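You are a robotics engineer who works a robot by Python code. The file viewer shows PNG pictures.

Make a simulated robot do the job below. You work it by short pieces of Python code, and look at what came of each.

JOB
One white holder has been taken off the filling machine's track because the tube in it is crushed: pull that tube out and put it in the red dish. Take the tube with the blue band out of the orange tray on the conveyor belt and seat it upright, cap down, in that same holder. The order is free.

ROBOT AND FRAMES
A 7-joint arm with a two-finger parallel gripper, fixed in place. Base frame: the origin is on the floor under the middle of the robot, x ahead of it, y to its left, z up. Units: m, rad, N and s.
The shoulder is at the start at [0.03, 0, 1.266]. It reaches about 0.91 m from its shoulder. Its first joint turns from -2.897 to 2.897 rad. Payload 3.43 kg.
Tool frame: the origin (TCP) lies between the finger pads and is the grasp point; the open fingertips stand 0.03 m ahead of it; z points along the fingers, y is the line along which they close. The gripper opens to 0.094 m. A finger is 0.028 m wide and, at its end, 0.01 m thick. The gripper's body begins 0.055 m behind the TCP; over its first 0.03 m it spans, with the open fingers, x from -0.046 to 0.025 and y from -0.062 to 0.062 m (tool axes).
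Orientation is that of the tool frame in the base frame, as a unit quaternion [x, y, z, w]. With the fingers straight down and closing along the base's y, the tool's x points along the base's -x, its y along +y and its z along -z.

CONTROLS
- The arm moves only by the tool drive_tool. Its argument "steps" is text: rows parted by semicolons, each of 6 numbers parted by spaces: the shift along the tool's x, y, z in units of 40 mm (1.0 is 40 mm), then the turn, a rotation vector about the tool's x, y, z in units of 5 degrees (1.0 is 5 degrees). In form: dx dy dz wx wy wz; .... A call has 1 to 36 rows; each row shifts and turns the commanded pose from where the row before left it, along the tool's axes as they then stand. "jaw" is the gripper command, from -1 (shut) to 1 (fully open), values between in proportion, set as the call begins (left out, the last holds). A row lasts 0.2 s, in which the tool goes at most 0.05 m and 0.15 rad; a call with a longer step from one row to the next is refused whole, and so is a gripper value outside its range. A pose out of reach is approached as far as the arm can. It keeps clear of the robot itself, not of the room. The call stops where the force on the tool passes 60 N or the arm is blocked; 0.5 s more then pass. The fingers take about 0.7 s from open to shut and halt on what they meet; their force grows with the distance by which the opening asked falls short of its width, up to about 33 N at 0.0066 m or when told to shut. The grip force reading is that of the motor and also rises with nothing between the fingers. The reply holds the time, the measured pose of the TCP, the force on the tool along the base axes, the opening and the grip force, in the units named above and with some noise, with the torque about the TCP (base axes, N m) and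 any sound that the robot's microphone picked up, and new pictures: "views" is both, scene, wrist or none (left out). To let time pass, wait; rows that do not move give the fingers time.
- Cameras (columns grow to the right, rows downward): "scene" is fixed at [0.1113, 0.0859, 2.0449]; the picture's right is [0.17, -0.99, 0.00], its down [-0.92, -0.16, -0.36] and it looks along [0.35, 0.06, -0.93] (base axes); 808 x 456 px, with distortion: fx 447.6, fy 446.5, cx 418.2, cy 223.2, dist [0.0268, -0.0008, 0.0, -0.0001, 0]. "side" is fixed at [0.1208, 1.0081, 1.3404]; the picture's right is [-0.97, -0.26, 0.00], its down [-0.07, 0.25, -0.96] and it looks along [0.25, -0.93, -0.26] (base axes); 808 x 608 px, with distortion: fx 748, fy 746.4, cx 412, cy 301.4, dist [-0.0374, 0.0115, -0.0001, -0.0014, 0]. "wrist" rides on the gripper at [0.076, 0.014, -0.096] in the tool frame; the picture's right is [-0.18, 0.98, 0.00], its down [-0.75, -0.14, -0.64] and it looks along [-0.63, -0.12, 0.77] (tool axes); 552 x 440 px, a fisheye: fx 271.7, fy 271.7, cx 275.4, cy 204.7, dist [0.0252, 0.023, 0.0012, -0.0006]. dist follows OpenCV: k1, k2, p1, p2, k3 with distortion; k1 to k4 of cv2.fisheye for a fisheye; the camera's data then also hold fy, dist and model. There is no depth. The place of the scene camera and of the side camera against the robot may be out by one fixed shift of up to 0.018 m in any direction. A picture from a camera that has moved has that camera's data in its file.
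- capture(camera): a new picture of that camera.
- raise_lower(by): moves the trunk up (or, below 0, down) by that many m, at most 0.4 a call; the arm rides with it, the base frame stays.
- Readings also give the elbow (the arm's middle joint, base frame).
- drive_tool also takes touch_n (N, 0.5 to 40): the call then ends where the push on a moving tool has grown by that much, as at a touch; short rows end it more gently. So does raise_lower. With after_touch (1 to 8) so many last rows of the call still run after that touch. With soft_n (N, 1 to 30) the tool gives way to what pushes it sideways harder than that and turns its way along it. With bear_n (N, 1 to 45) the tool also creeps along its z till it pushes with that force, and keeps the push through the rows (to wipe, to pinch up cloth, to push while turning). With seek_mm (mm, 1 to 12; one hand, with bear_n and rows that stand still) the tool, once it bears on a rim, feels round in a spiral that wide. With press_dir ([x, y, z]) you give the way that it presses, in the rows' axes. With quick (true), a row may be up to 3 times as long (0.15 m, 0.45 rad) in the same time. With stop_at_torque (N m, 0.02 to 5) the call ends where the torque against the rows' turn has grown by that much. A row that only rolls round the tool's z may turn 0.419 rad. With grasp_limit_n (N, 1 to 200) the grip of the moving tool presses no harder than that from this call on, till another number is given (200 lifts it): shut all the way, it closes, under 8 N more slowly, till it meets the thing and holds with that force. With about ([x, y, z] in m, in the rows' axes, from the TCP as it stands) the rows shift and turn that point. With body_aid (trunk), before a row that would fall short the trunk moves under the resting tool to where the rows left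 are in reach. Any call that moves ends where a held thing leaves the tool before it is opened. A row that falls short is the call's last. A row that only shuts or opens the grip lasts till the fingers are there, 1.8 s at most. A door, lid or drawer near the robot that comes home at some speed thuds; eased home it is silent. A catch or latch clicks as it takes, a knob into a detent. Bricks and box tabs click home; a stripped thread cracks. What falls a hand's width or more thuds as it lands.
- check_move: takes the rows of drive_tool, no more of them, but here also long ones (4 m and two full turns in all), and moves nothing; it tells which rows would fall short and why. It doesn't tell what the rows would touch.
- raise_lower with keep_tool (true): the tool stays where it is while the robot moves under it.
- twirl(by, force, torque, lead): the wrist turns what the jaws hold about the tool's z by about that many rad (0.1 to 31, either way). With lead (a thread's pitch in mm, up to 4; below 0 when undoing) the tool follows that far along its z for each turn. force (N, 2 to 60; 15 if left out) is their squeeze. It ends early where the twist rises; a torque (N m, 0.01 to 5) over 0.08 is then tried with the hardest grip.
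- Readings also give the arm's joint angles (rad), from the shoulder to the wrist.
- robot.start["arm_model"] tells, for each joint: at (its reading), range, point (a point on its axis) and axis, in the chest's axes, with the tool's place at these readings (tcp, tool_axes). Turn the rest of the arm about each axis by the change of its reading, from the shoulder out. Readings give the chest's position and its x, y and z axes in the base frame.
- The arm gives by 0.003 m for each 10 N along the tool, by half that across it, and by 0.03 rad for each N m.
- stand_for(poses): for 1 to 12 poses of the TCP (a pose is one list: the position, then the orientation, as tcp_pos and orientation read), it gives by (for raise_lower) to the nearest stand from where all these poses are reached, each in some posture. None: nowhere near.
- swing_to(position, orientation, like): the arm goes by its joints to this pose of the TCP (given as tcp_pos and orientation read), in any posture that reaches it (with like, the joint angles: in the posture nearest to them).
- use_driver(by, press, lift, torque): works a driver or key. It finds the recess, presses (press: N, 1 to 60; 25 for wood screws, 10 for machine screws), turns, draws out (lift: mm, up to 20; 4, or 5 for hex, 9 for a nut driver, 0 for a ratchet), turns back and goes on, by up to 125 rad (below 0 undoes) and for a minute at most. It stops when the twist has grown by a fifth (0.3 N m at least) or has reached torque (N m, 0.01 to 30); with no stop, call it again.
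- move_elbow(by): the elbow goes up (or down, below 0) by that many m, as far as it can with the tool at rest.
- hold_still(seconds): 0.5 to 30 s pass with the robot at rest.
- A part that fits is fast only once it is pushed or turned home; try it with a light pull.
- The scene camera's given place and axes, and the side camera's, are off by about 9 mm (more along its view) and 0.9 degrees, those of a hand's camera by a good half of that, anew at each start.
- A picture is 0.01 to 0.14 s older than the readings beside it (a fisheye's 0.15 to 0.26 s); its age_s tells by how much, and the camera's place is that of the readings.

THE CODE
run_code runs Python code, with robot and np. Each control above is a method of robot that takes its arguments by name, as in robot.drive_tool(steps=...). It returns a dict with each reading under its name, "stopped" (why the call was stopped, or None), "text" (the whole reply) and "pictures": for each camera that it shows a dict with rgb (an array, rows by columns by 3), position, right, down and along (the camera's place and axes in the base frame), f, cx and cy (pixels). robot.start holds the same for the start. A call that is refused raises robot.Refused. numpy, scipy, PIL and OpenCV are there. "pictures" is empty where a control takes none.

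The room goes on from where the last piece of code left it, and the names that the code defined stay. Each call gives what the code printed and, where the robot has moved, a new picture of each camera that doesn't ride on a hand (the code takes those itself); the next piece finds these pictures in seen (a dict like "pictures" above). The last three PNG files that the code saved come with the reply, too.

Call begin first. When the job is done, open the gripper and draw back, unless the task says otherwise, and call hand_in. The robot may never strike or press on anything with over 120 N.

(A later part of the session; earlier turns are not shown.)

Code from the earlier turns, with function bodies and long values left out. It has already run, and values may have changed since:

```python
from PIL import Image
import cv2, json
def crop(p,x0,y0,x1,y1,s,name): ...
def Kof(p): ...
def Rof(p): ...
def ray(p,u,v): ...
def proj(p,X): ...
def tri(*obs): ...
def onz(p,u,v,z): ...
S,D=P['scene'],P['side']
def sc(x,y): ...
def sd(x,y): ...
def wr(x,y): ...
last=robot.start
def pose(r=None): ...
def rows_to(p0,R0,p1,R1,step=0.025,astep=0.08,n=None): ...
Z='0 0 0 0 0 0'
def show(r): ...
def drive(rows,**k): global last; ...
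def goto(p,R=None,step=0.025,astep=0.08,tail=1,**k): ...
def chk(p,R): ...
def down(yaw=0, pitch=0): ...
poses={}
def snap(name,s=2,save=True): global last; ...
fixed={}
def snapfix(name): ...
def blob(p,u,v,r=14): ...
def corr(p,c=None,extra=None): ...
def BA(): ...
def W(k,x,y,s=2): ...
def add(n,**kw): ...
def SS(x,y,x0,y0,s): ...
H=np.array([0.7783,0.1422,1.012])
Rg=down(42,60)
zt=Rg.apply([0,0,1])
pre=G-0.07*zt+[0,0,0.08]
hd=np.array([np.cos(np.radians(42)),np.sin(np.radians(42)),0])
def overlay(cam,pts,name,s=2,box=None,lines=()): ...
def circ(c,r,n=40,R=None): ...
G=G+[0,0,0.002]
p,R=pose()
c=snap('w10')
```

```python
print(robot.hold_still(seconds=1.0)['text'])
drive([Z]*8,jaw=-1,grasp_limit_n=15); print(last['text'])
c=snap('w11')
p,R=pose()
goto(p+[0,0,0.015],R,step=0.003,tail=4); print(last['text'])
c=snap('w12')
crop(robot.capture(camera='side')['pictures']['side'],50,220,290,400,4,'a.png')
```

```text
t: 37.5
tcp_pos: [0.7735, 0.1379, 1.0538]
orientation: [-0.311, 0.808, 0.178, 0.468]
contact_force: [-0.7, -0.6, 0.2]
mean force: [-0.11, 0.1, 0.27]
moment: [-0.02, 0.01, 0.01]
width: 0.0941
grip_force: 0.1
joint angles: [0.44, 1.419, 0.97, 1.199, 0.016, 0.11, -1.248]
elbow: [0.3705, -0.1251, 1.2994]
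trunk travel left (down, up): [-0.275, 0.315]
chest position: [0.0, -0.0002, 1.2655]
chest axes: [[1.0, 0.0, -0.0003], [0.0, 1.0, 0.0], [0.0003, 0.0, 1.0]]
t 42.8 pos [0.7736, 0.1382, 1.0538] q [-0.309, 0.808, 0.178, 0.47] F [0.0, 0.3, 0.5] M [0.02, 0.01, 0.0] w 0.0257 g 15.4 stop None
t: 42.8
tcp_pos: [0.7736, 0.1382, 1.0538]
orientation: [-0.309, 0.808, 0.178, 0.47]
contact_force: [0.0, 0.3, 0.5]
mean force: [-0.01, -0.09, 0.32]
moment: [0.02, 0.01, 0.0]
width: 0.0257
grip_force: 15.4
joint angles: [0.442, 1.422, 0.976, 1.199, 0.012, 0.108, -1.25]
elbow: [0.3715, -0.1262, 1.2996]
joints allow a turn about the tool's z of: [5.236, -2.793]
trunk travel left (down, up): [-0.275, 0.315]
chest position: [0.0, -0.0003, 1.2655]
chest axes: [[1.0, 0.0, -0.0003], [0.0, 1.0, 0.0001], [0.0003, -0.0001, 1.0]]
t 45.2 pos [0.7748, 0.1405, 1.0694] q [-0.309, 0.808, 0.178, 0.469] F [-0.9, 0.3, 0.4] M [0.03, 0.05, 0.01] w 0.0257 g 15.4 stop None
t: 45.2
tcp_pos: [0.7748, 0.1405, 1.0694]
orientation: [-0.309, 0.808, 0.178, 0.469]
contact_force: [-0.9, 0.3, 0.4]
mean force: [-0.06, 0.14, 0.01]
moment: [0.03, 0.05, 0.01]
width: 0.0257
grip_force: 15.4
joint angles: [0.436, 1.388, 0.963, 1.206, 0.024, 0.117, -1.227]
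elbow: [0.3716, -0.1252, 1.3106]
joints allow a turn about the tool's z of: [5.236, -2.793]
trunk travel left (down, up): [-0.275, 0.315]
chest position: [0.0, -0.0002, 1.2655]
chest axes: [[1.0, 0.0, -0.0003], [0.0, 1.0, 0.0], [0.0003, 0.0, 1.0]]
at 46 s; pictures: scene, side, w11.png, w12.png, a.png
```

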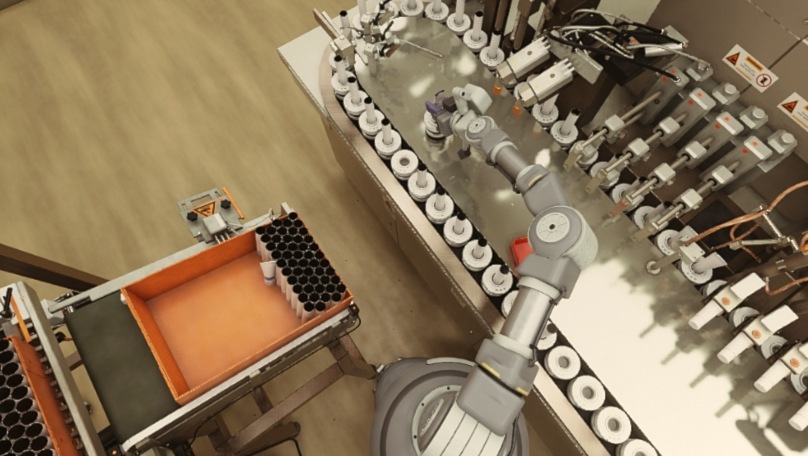

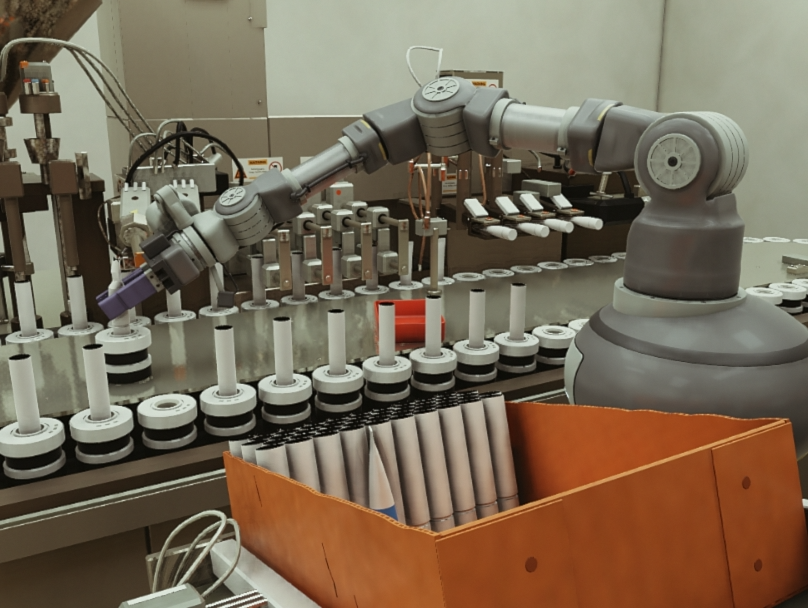

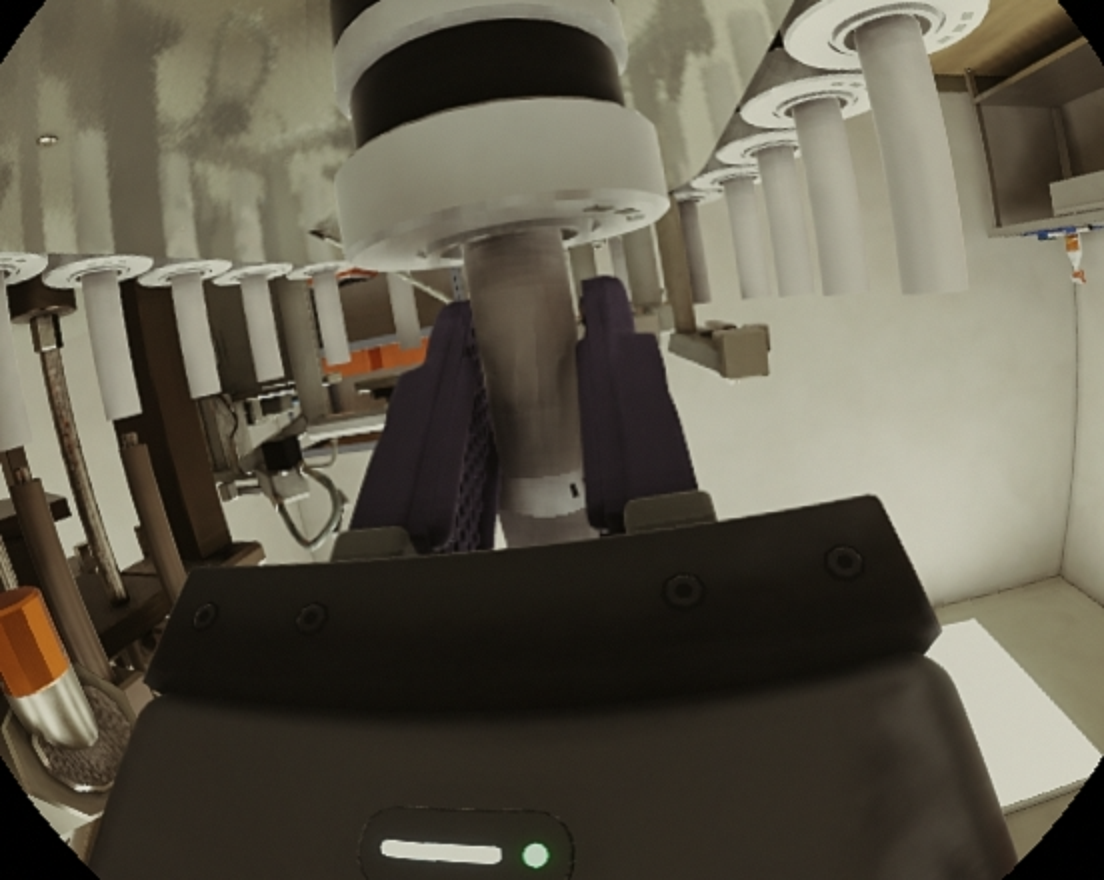

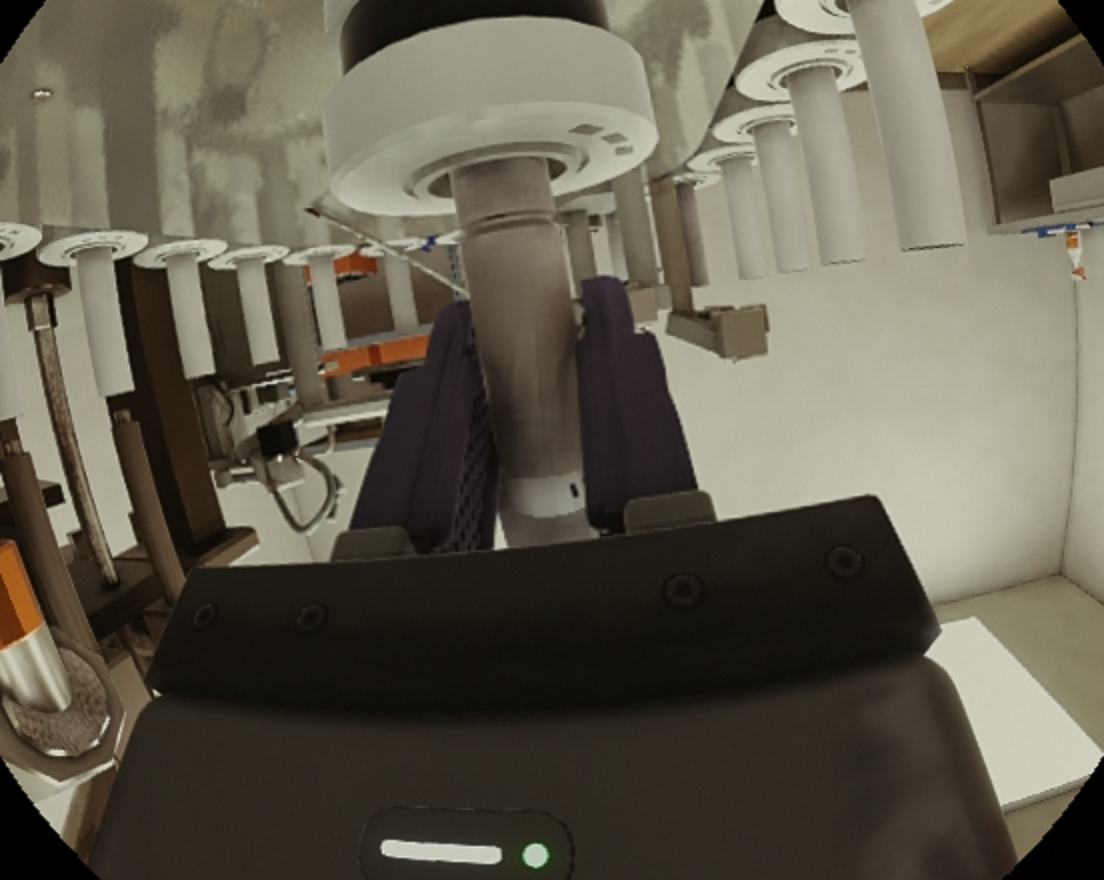

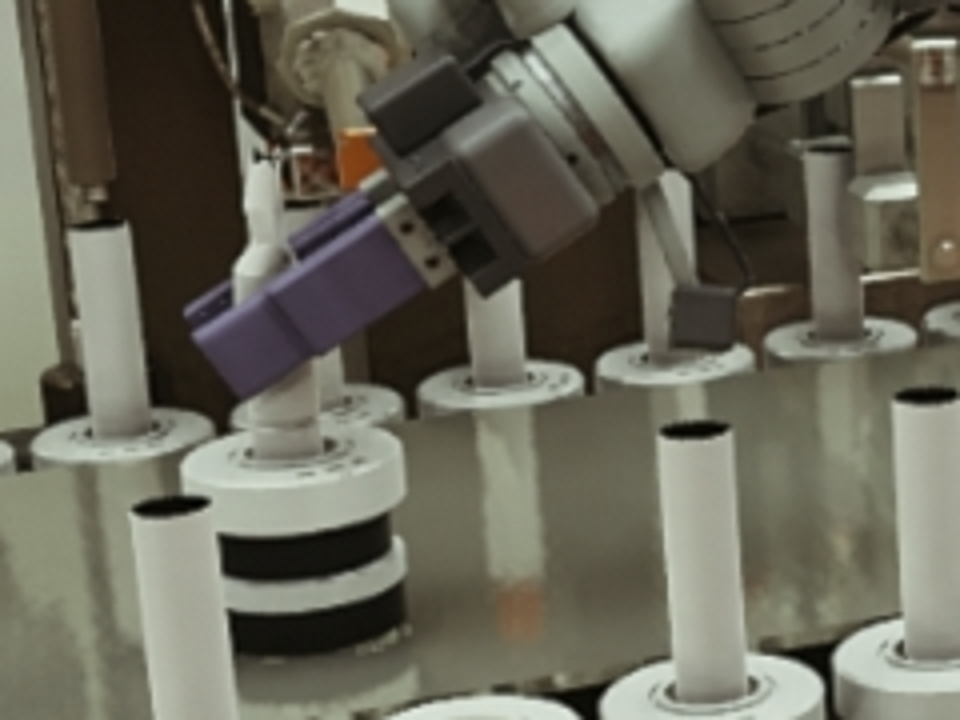

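```python
pg,Rgm=poses['w11']
goto(pg+[0,0,0.045],Rgm,step=0.005,tail=2)
c=snap('w13'); p,R=pose()
ax=[p+R.apply(Rgm.inv().apply(np.array([H[0],H[1],z])-pg)) for z in np.arange(0.98,1.11,0.01)]
overlay(c,ax,'w13.png',lines=[circ(H+[0,0,0.002],0.038)])
overlay(robot.capture(camera='side')['pictures']['side'],ax,'a.png',5,(50,220,250,400))
```

```text
t 47.4 pos [0.7727, 0.1365, 1.0989] q [-0.31, 0.808, 0.179, 0.469] F [1.1, 0.1, -0.3] M [0.0, -0.03, -0.01] w 0.0257 g 15.1 stop None
at 48 s; pictures: scene, side, w13.png, a.png
```

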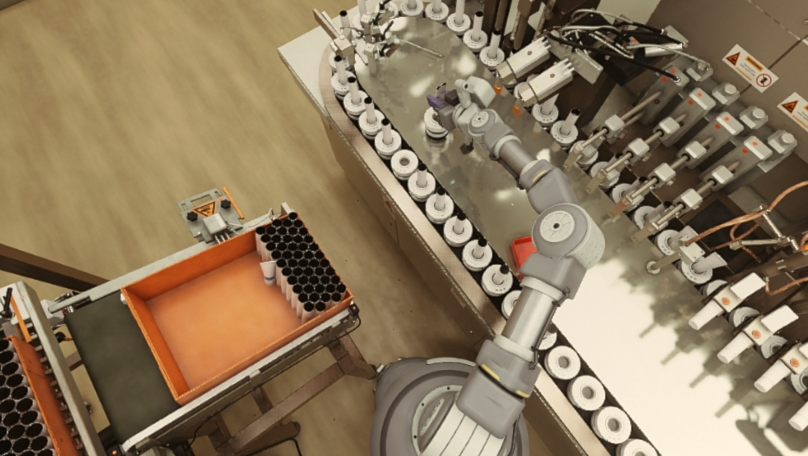

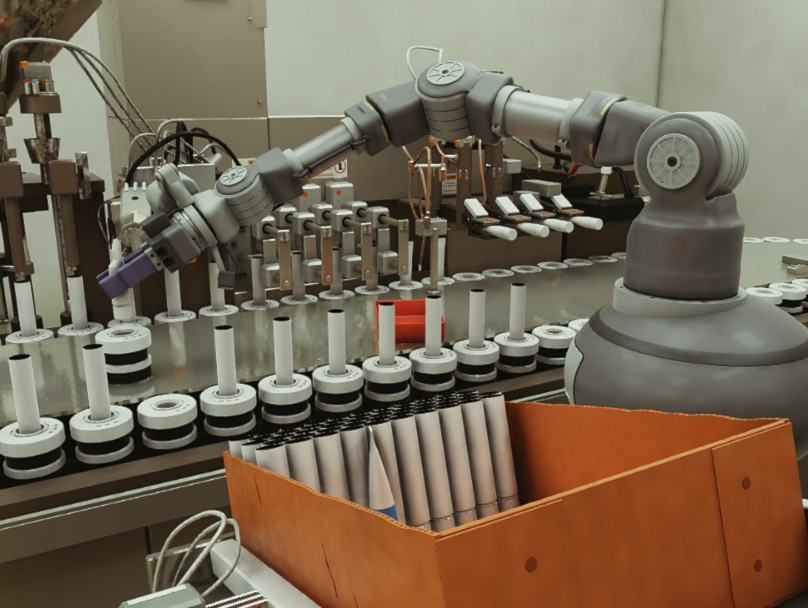

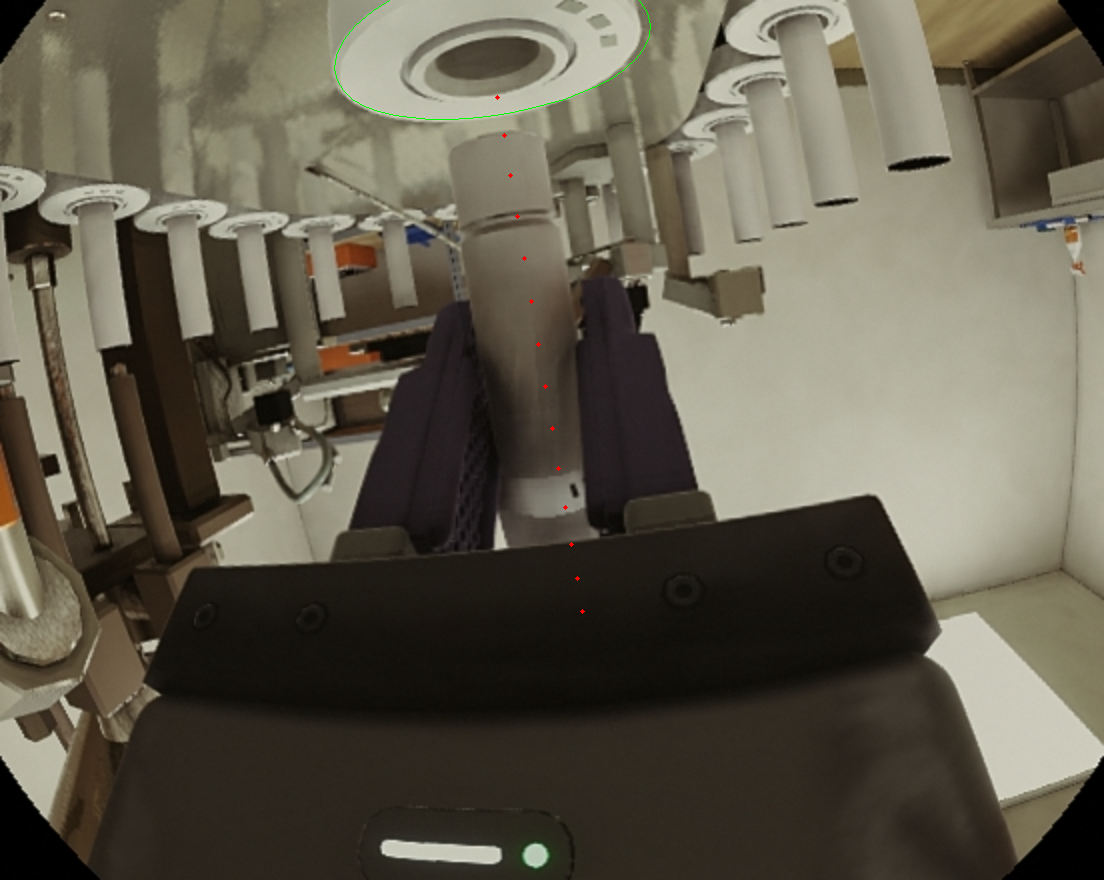

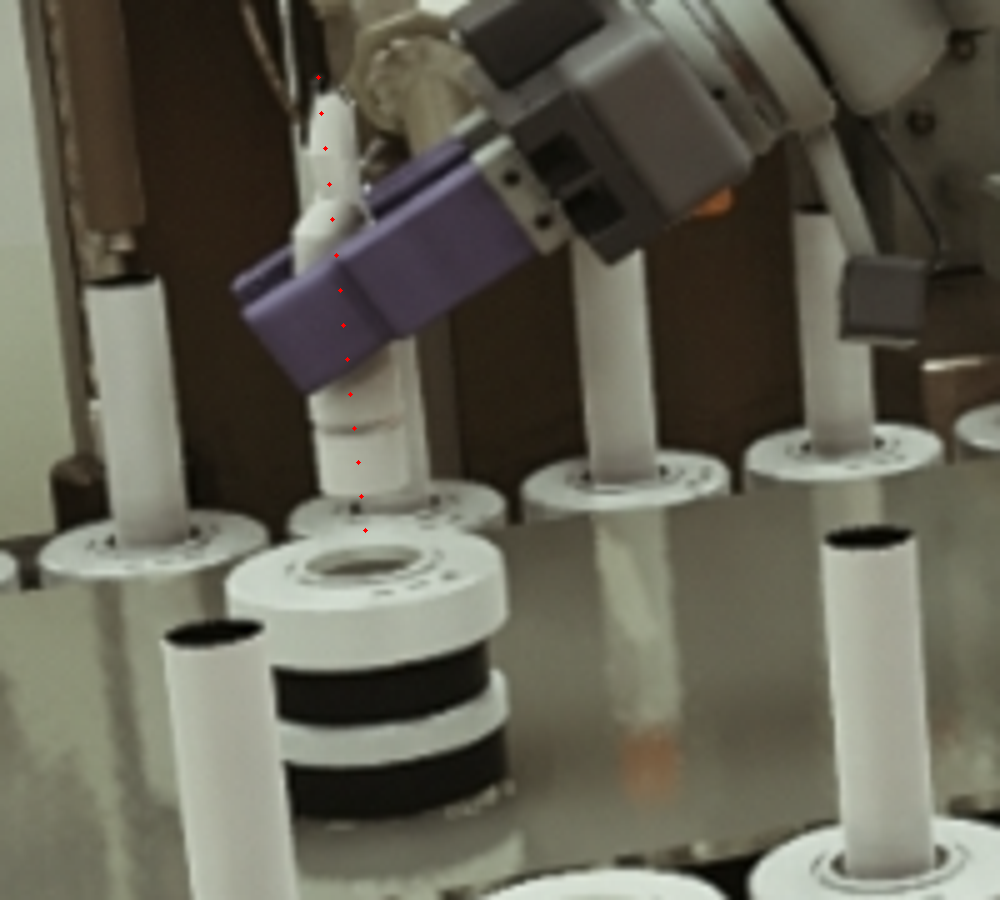

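```python
capT=Rgm.inv().apply(np.array([H[0],H[1],0.993])-pg); topT=Rgm.inv().apply(np.array([H[0],H[1],1.109])-pg)
Rd=down(-69.5,-13)
midT=(capT+topT)/2
DC=np.array([0.450,-0.183,0.951])
Pd=DC-Rd.apply(midT); Pd[2]=DC[2]+0.012-Rd.apply(capT)[2]
print(Pd,Pd+Rd.apply(capT),Pd+Rd.apply(topT),[ (Pd+Rd.apply(q)).round(3) for q in ([.014,0,.03],[-.014,0,.03],[-.046,0,-.055],[-.09,0,-.12],[.106,0.014,-.119])])
goto([0.72,0.09,1.17],Rg,step=0.015)
for p,R in [([0.58,-0.02,1.19],down(0,25)),(Pd+[0,0,0.17],Rd)]:
    t=chk(p,R);print(t)
    if 'every' not in t: break
    goto(p,R,step=0.02,astep=0.07); print(last['joint angles'],last['elbow'])
c=snap('w14')
```

```text
[ 0.45044898 -0.18380418  0.98637117] [ 0.43069634 -0.13090473  0.963     ] [ 0.46930366 -0.23509527  0.99631375] [array([ 0.443, -0.165,  0.96 ]), array([ 0.453, -0.19 ,  0.954]), array([ 0.47 , -0.237,  1.03 ]), array([ 0.491, -0.291,  1.083]), array([ 0.437, -0.107,  1.126])]
t 50.2 pos [0.7206, 0.0876, 1.1697] q [-0.311, 0.808, 0.179, 0.467] F [-0.6, 0.1, 0.2] M [-0.02, 0.0, 0.01] w 0.0077 g 0.0 stop stopped in row 8: the held thing left the tool; the commanded pose is now the measured one
heard: thud
every row is in reach
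t 54.6 pos [0.5812, -0.0192, 1.19] q [-0.001, 0.977, 0.001, 0.215] F [-0.6, -1.3, -0.1] M [-0.01, 0.01, 0.03] w 0.0001 g 25.9 stop None
[-0.066, 0.454, -0.136, 1.864, 0.206, 0.4, -0.216] [0.2221, 0.0058, 1.574]
every row is in reach
t 59.2 pos [0.4506, -0.1828, 1.159] q [0.566, 0.817, 0.062, -0.092] F [0.7, -0.3, -0.1] M [-0.05, 0.02, 0.0] w 0.0001 g 25.6 stop None
[0.155, 0.572, -0.429, 1.782, 0.424, 1.056, 0.417] [0.2519, -0.0489, 1.5534]
at 60 s; pictures: scene, side, w14.png
```

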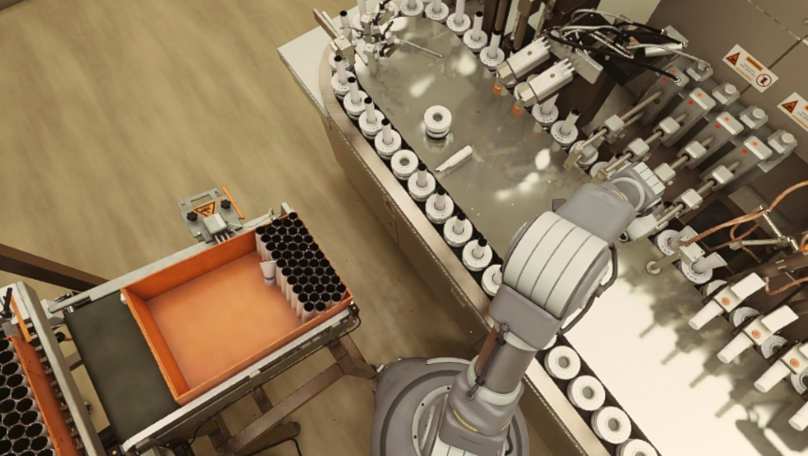

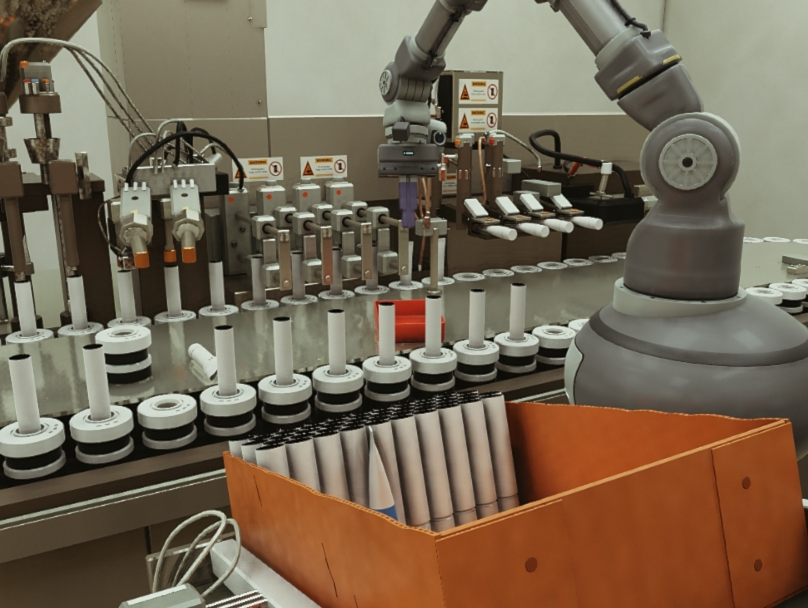

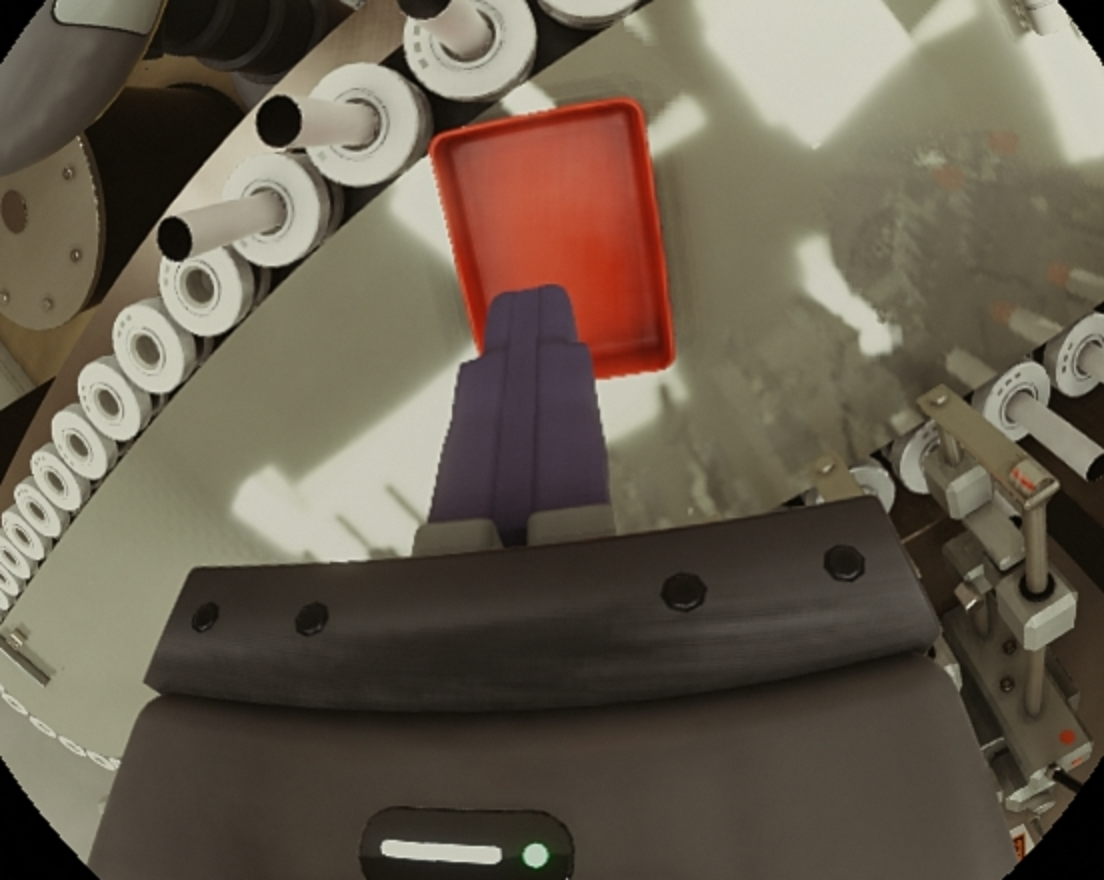

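```python
def go(p,R=None,**k):
    r=goto(p,R,**k)
    if r['stopped']: raise RuntimeError(r['stopped'])
    return r
s1=robot.capture(camera='scene')['pictures']['scene']
crop(s1,390,90,500,200,8,'a.png')
print(onz(corr(s1),437,170,0.96),onz(corr(s1),471,148,0.96))
drive([Z],jaw=1)
go([0.62,0.04,1.17],down(10,5)); snap('w15'); 
go([0.665,0.10,1.12],down(-35,10)); snap('w16'); print(last['joint angles'],last['elbow'])
```

```text
[0.6469 0.1196 0.96  ] [0.7295 0.0376 0.96  ]
t 60.8 pos [0.4515, -0.1836, 1.1596] q [0.564, 0.818, 0.064, -0.093] F [0.2, 0.2, -0.2] M [0.02, 0.02, -0.02] w 0.0935 g 0.1 stop None
t 65.0 pos [0.6211, 0.0388, 1.1666] q [-0.083, 0.996, 0.001, 0.042] F [-0.1, 0.2, -0.2] M [0.02, 0.02, -0.02] w 0.0935 g 0.1 stop None
t 68.0 pos [0.6653, 0.1005, 1.1207] q [0.298, 0.951, -0.023, 0.083] F [-0.5, -0.1, 0.6] M [0.01, 0.02, 0.0] w 0.0935 g 0.0 stop None
[-0.393, 0.93, -0.368, 1.204, 0.216, 0.925, 0.67] [0.323, 0.1076, 1.4531]
at 68 s; pictures: scene, side, a.png, w15.png, w16.png
```

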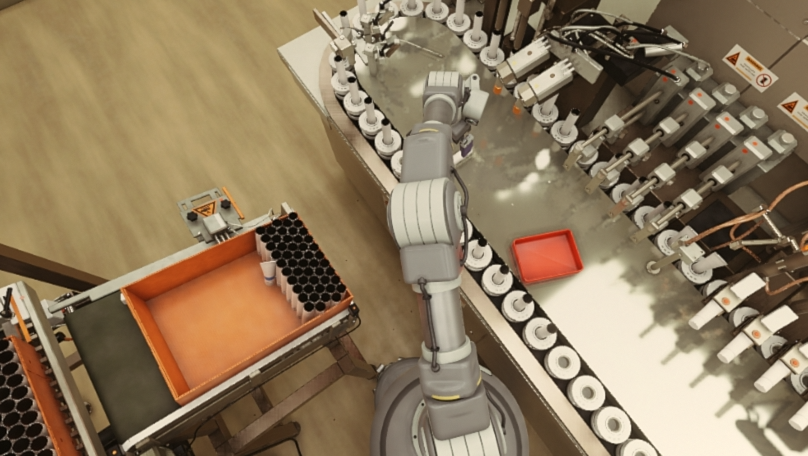

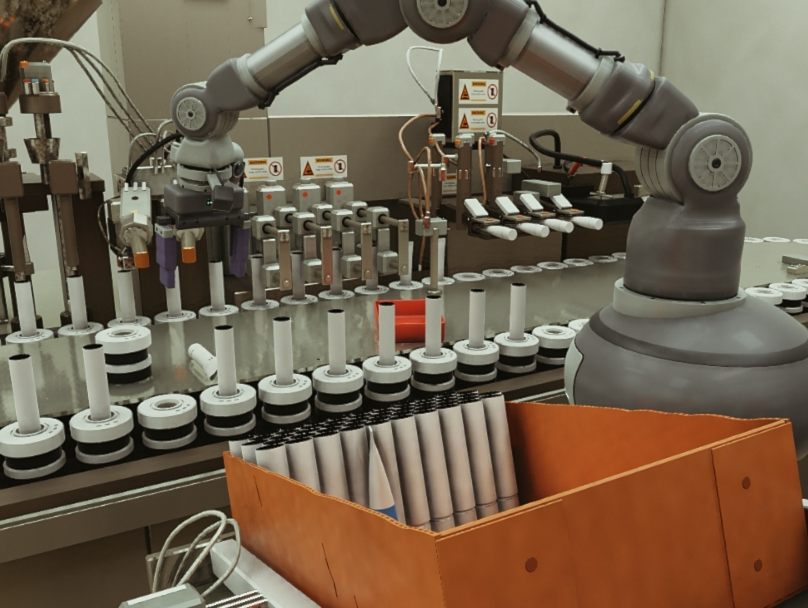

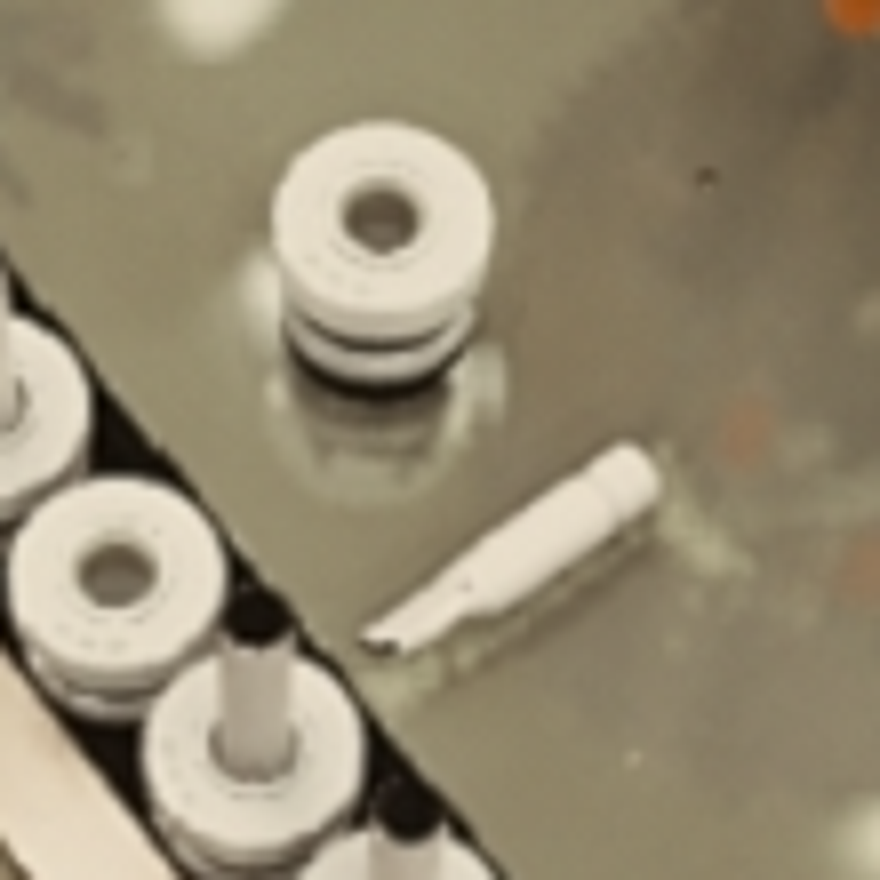

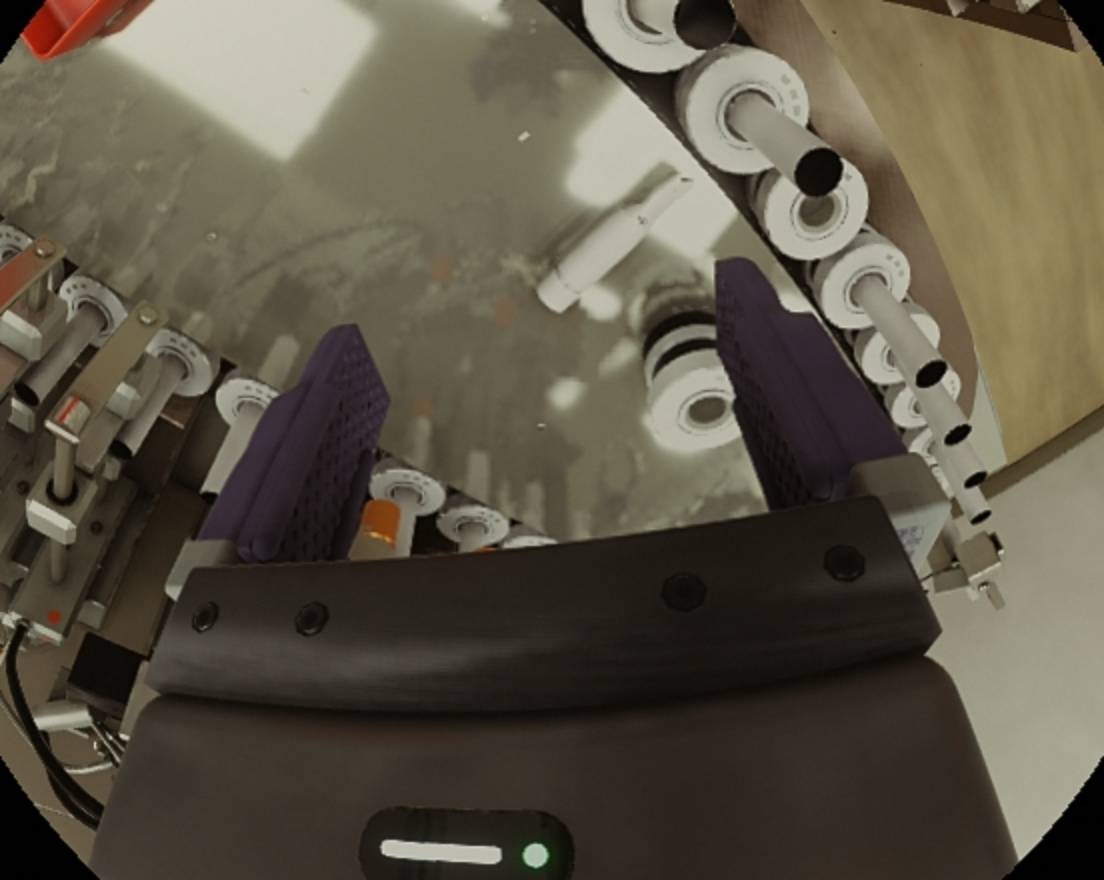

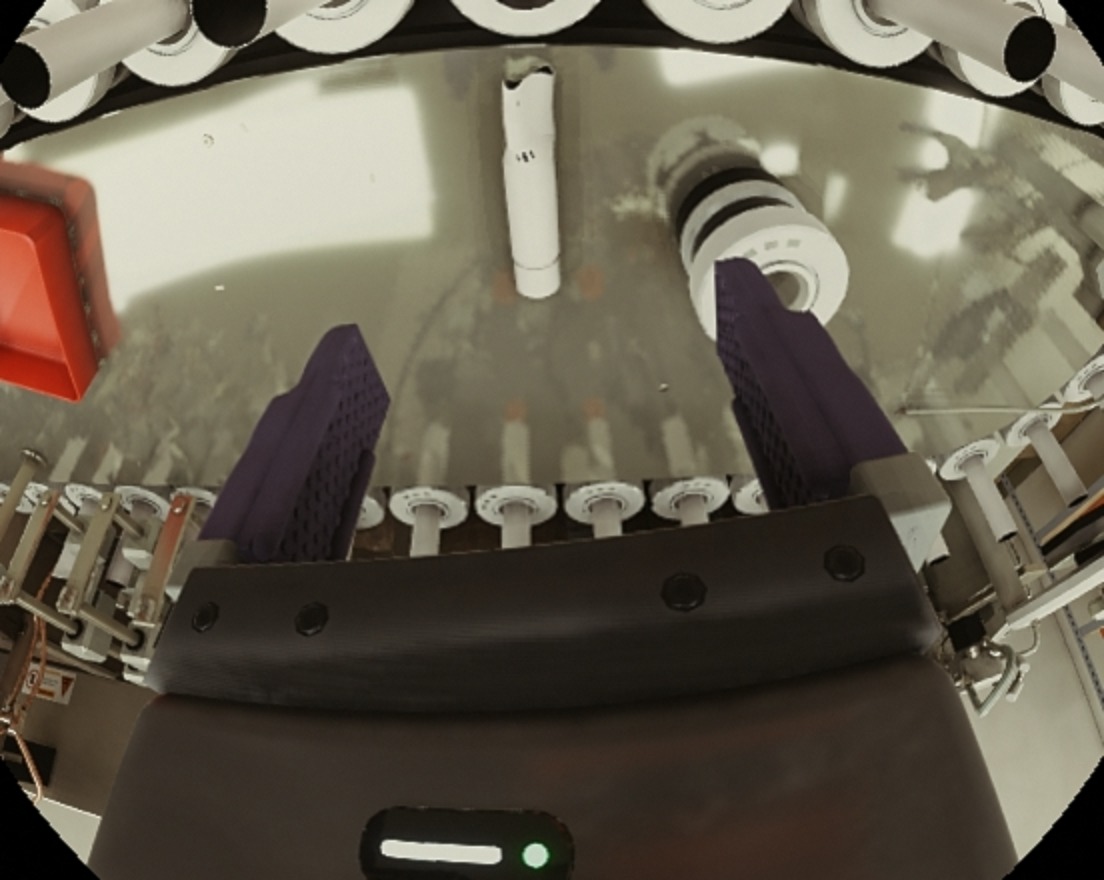

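```python
def DD(x,y,x0,y0,s): return (corr(D),x0+(x+.5)/s-.5,y0+(y+.5)/s-.5)
print('cap end',tri(W('w15',549,301),W('w16',538,291),SS(640,465,390,90,8)))
print('groove',tri(W('w15',563,287),W('w16',536,264),SS(608,492,390,90,8)))
print('marks',tri(W('w15',641,220),W('w16',526,157),SS(467,586,390,90,8)))
for k,pts in [('w16',[(538,290),(536,264),(531,200),(528,130)]),('w15',[(549,301),(563,287),(600,253)])]:
    print(k,[onz(*W(k,*q),0.9600) for q in pts])
p0,R0=poses['w0']
for nm,a,b in [('guide tip',(750,445),(115,188)),('lobe',(868,625),(245,330)),('cam',(632,862),(722,295))]:
    X,e=tri(SS(*a,200,60,4),DD(*b,320,0,4)); print(nm,R0.inv().apply(X-p0).round(3),e)
print('noz1',tri(W('w2',295,322),W('w3',255,265),W('w4',497,458)),'noz2',tri(W('w2',165,288),W('w3',163,150),W('w4',405,464),W('w5',213,424)))
print('noz2 block corners',tri(W('w2',88,436),W('w3',17,262),W('w5',140,555)),tri(W('w2',124,457),W('w3',52,333),W('w5',168,576)),tri(W('w2',140,418),W('w3',112,302),W('w5',185,552)))
print('noz2 block scene',tri(SS(872,350,300,0,4),W('w3',140,288)),tri(SS(905,428,300,0,4),W('w3',95,185)))
crop(fixed['w6'][0],480,80,640,220,6,'a.png');crop(fixed['w7'][1],270,60,430,260,5,'b.png')
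s2=robot.capture(camera='scene')['pictures']['scene'];crop(s2,400,40,560,190,6,'c.png')
```

```text
cap end (array([0.7259, 0.0422, 0.9671]), [0.0004, 0.0001, 0.0005])
groove (array([0.7164, 0.0515, 0.963 ]), [0.0017, 0.0012, 0.0007])
marks (array([0.668 , 0.0946, 0.9714]), [0.0011, 0.0004, 0.0014])
w16 [array([0.7293, 0.039 , 0.96  ]), array([0.7166, 0.0507, 0.96  ]), array([0.6885, 0.0766, 0.96  ]), array([0.6626, 0.102 , 0.96  ])]
w15 [array([0.7306, 0.0426, 0.96  ]), array([0.7203, 0.0517, 0.96  ]), array([0.6963, 0.0742, 0.96  ])]
guide tip [-0.085 -0.003 -0.143] [0.0037, 0.0037]
lobe [-0.048 -0.056 -0.1  ] [0.0199, 0.0199]
cam [ 0.087  0.012 -0.115] [0.0036, 0.0036]
noz1 (array([ 0.8385, -0.0034,  1.0753]), [0.0006, 0.0011, 0.001]) noz2 (array([ 0.7864, -0.0581,  1.0756]), [0.0006, 0.0027, 0.0008, 0.0016])
noz2 block corners (array([ 0.7835, -0.0846,  1.1535]), [0.002, 0.001, 0.002]) (array([ 0.7968, -0.0696,  1.1629]), [0.0015, 0.0049, 0.0039]) (array([ 0.7811, -0.0486,  1.1527]), [0.0027, 0.0057, 0.0031])
noz2 block scene (array([ 0.8246, -0.0493,  1.1188]), [0.0005, 0.0005]) (array([ 0.7788, -0.0746,  1.1103]), [0.0014, 0.0014])
at 68 s; pictures: a.png, b.png, c.png
```

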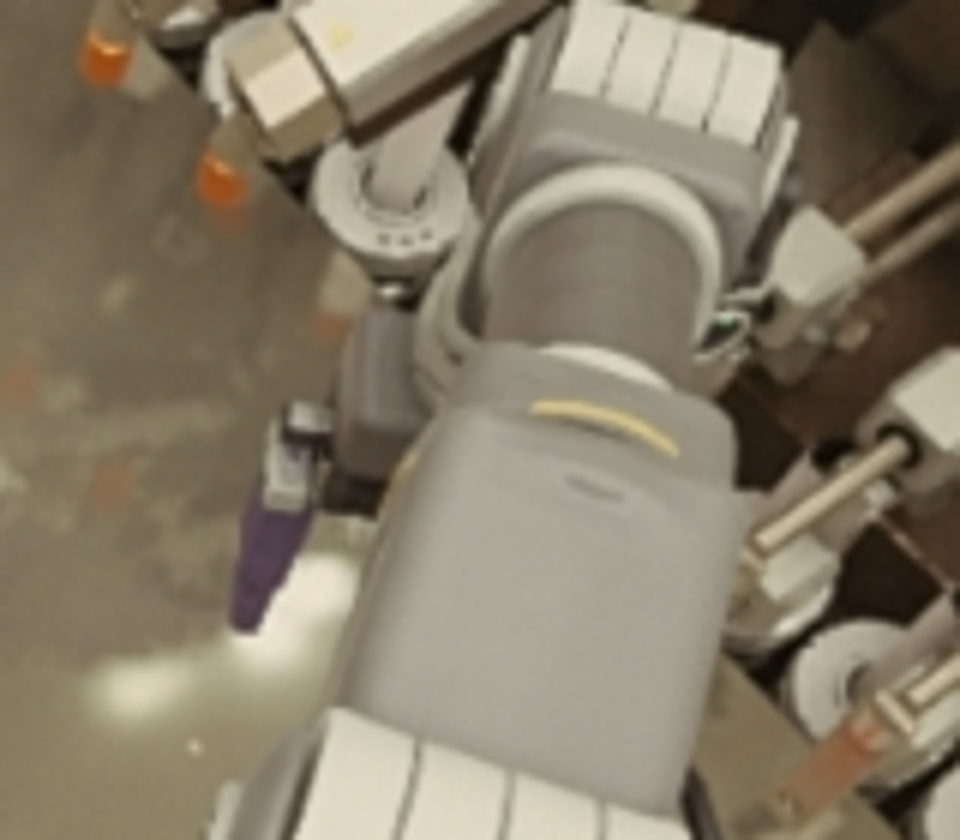

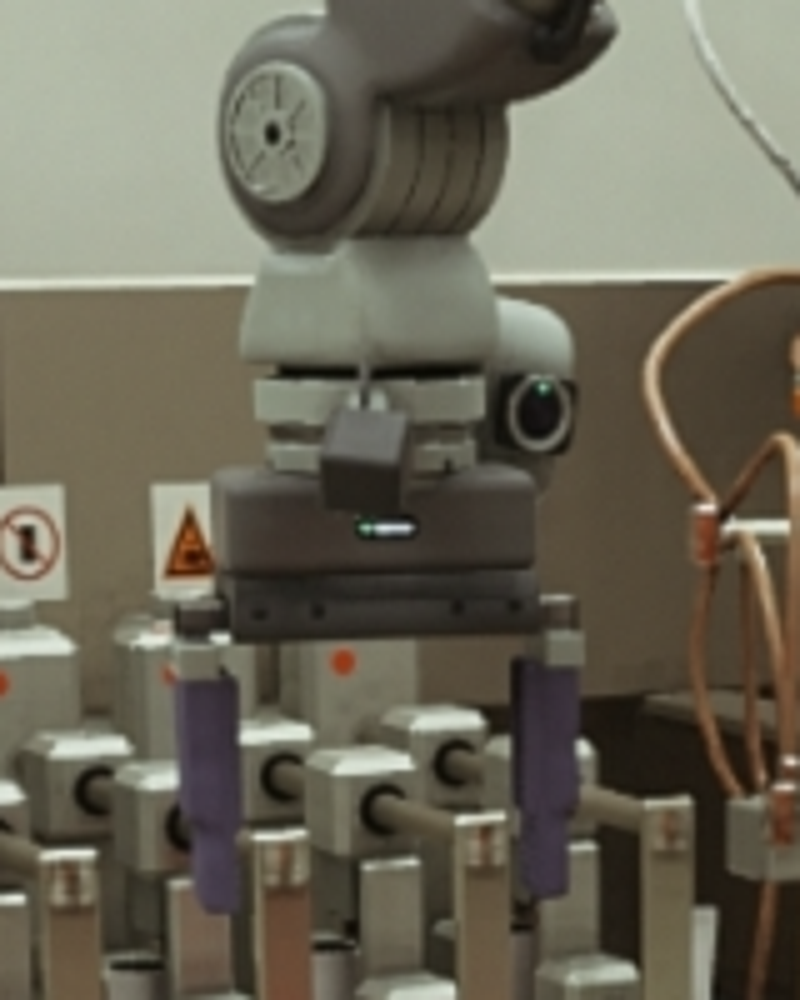

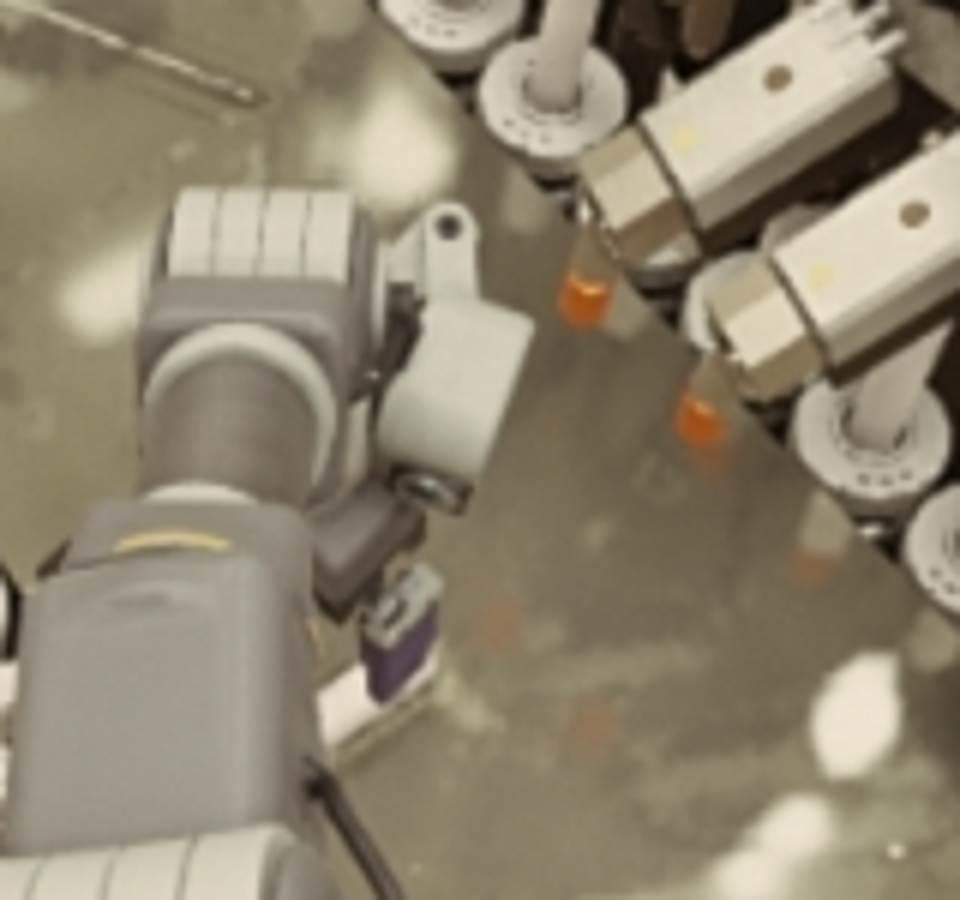

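```python
def jw(wd): return 2*wd/0.094-1
Rp=down(-43.5,3); hp=np.array([np.cos(np.radians(-43.5)),np.sin(np.radians(-43.5)),0])
capE=np.array([0.730,0.0395,0.9595]); Pc=capE-0.037*hp
G2=Pc-0.0205*Rp.apply([0,0,1]); print(G2, chk(G2,Rp))
go(G2+[0,0,0.085],Rp,step=0.015,jaw=jw(0.058))
go(G2+[0,0,0.04],Rp,step=0.01,touch_n=5)
c=snap('w17'); print(last['joint angles'],last['elbow'])
overlay(c,[capE-hp*d for d in np.arange(0,0.12,0.01)],'w17.png')
crop(robot.capture(camera='side')['pictures']['side'],80,180,320,410,4,'a.png')
crop(robot.capture(camera='scene')['pictures']['scene'],400,40,560,190,6,'c.png')
```

```text
[0.7023829  0.06570765 0.97997191] every row is in reach
t 70.4 pos [0.7031, 0.067, 1.0645] q [0.371, 0.928, -0.014, 0.024] F [-0.1, -0.1, 1.0] M [0.0, -0.01, 0.01] w 0.0577 g 0.0 stop None
t 72.7 pos [0.6997, 0.0647, 1.0212] q [0.37, 0.929, -0.009, 0.023] F [-0.2, -0.7, -0.6] M [0.0, -0.01, -0.02] w 0.0577 g 0.1 stop None
[-0.232, 1.236, -0.316, 0.862, 0.302, 1.049, 0.738] [0.3799, 0.0693, 1.3519]
at 73 s; pictures: scene, side, w17.png, a.png, c.png
```

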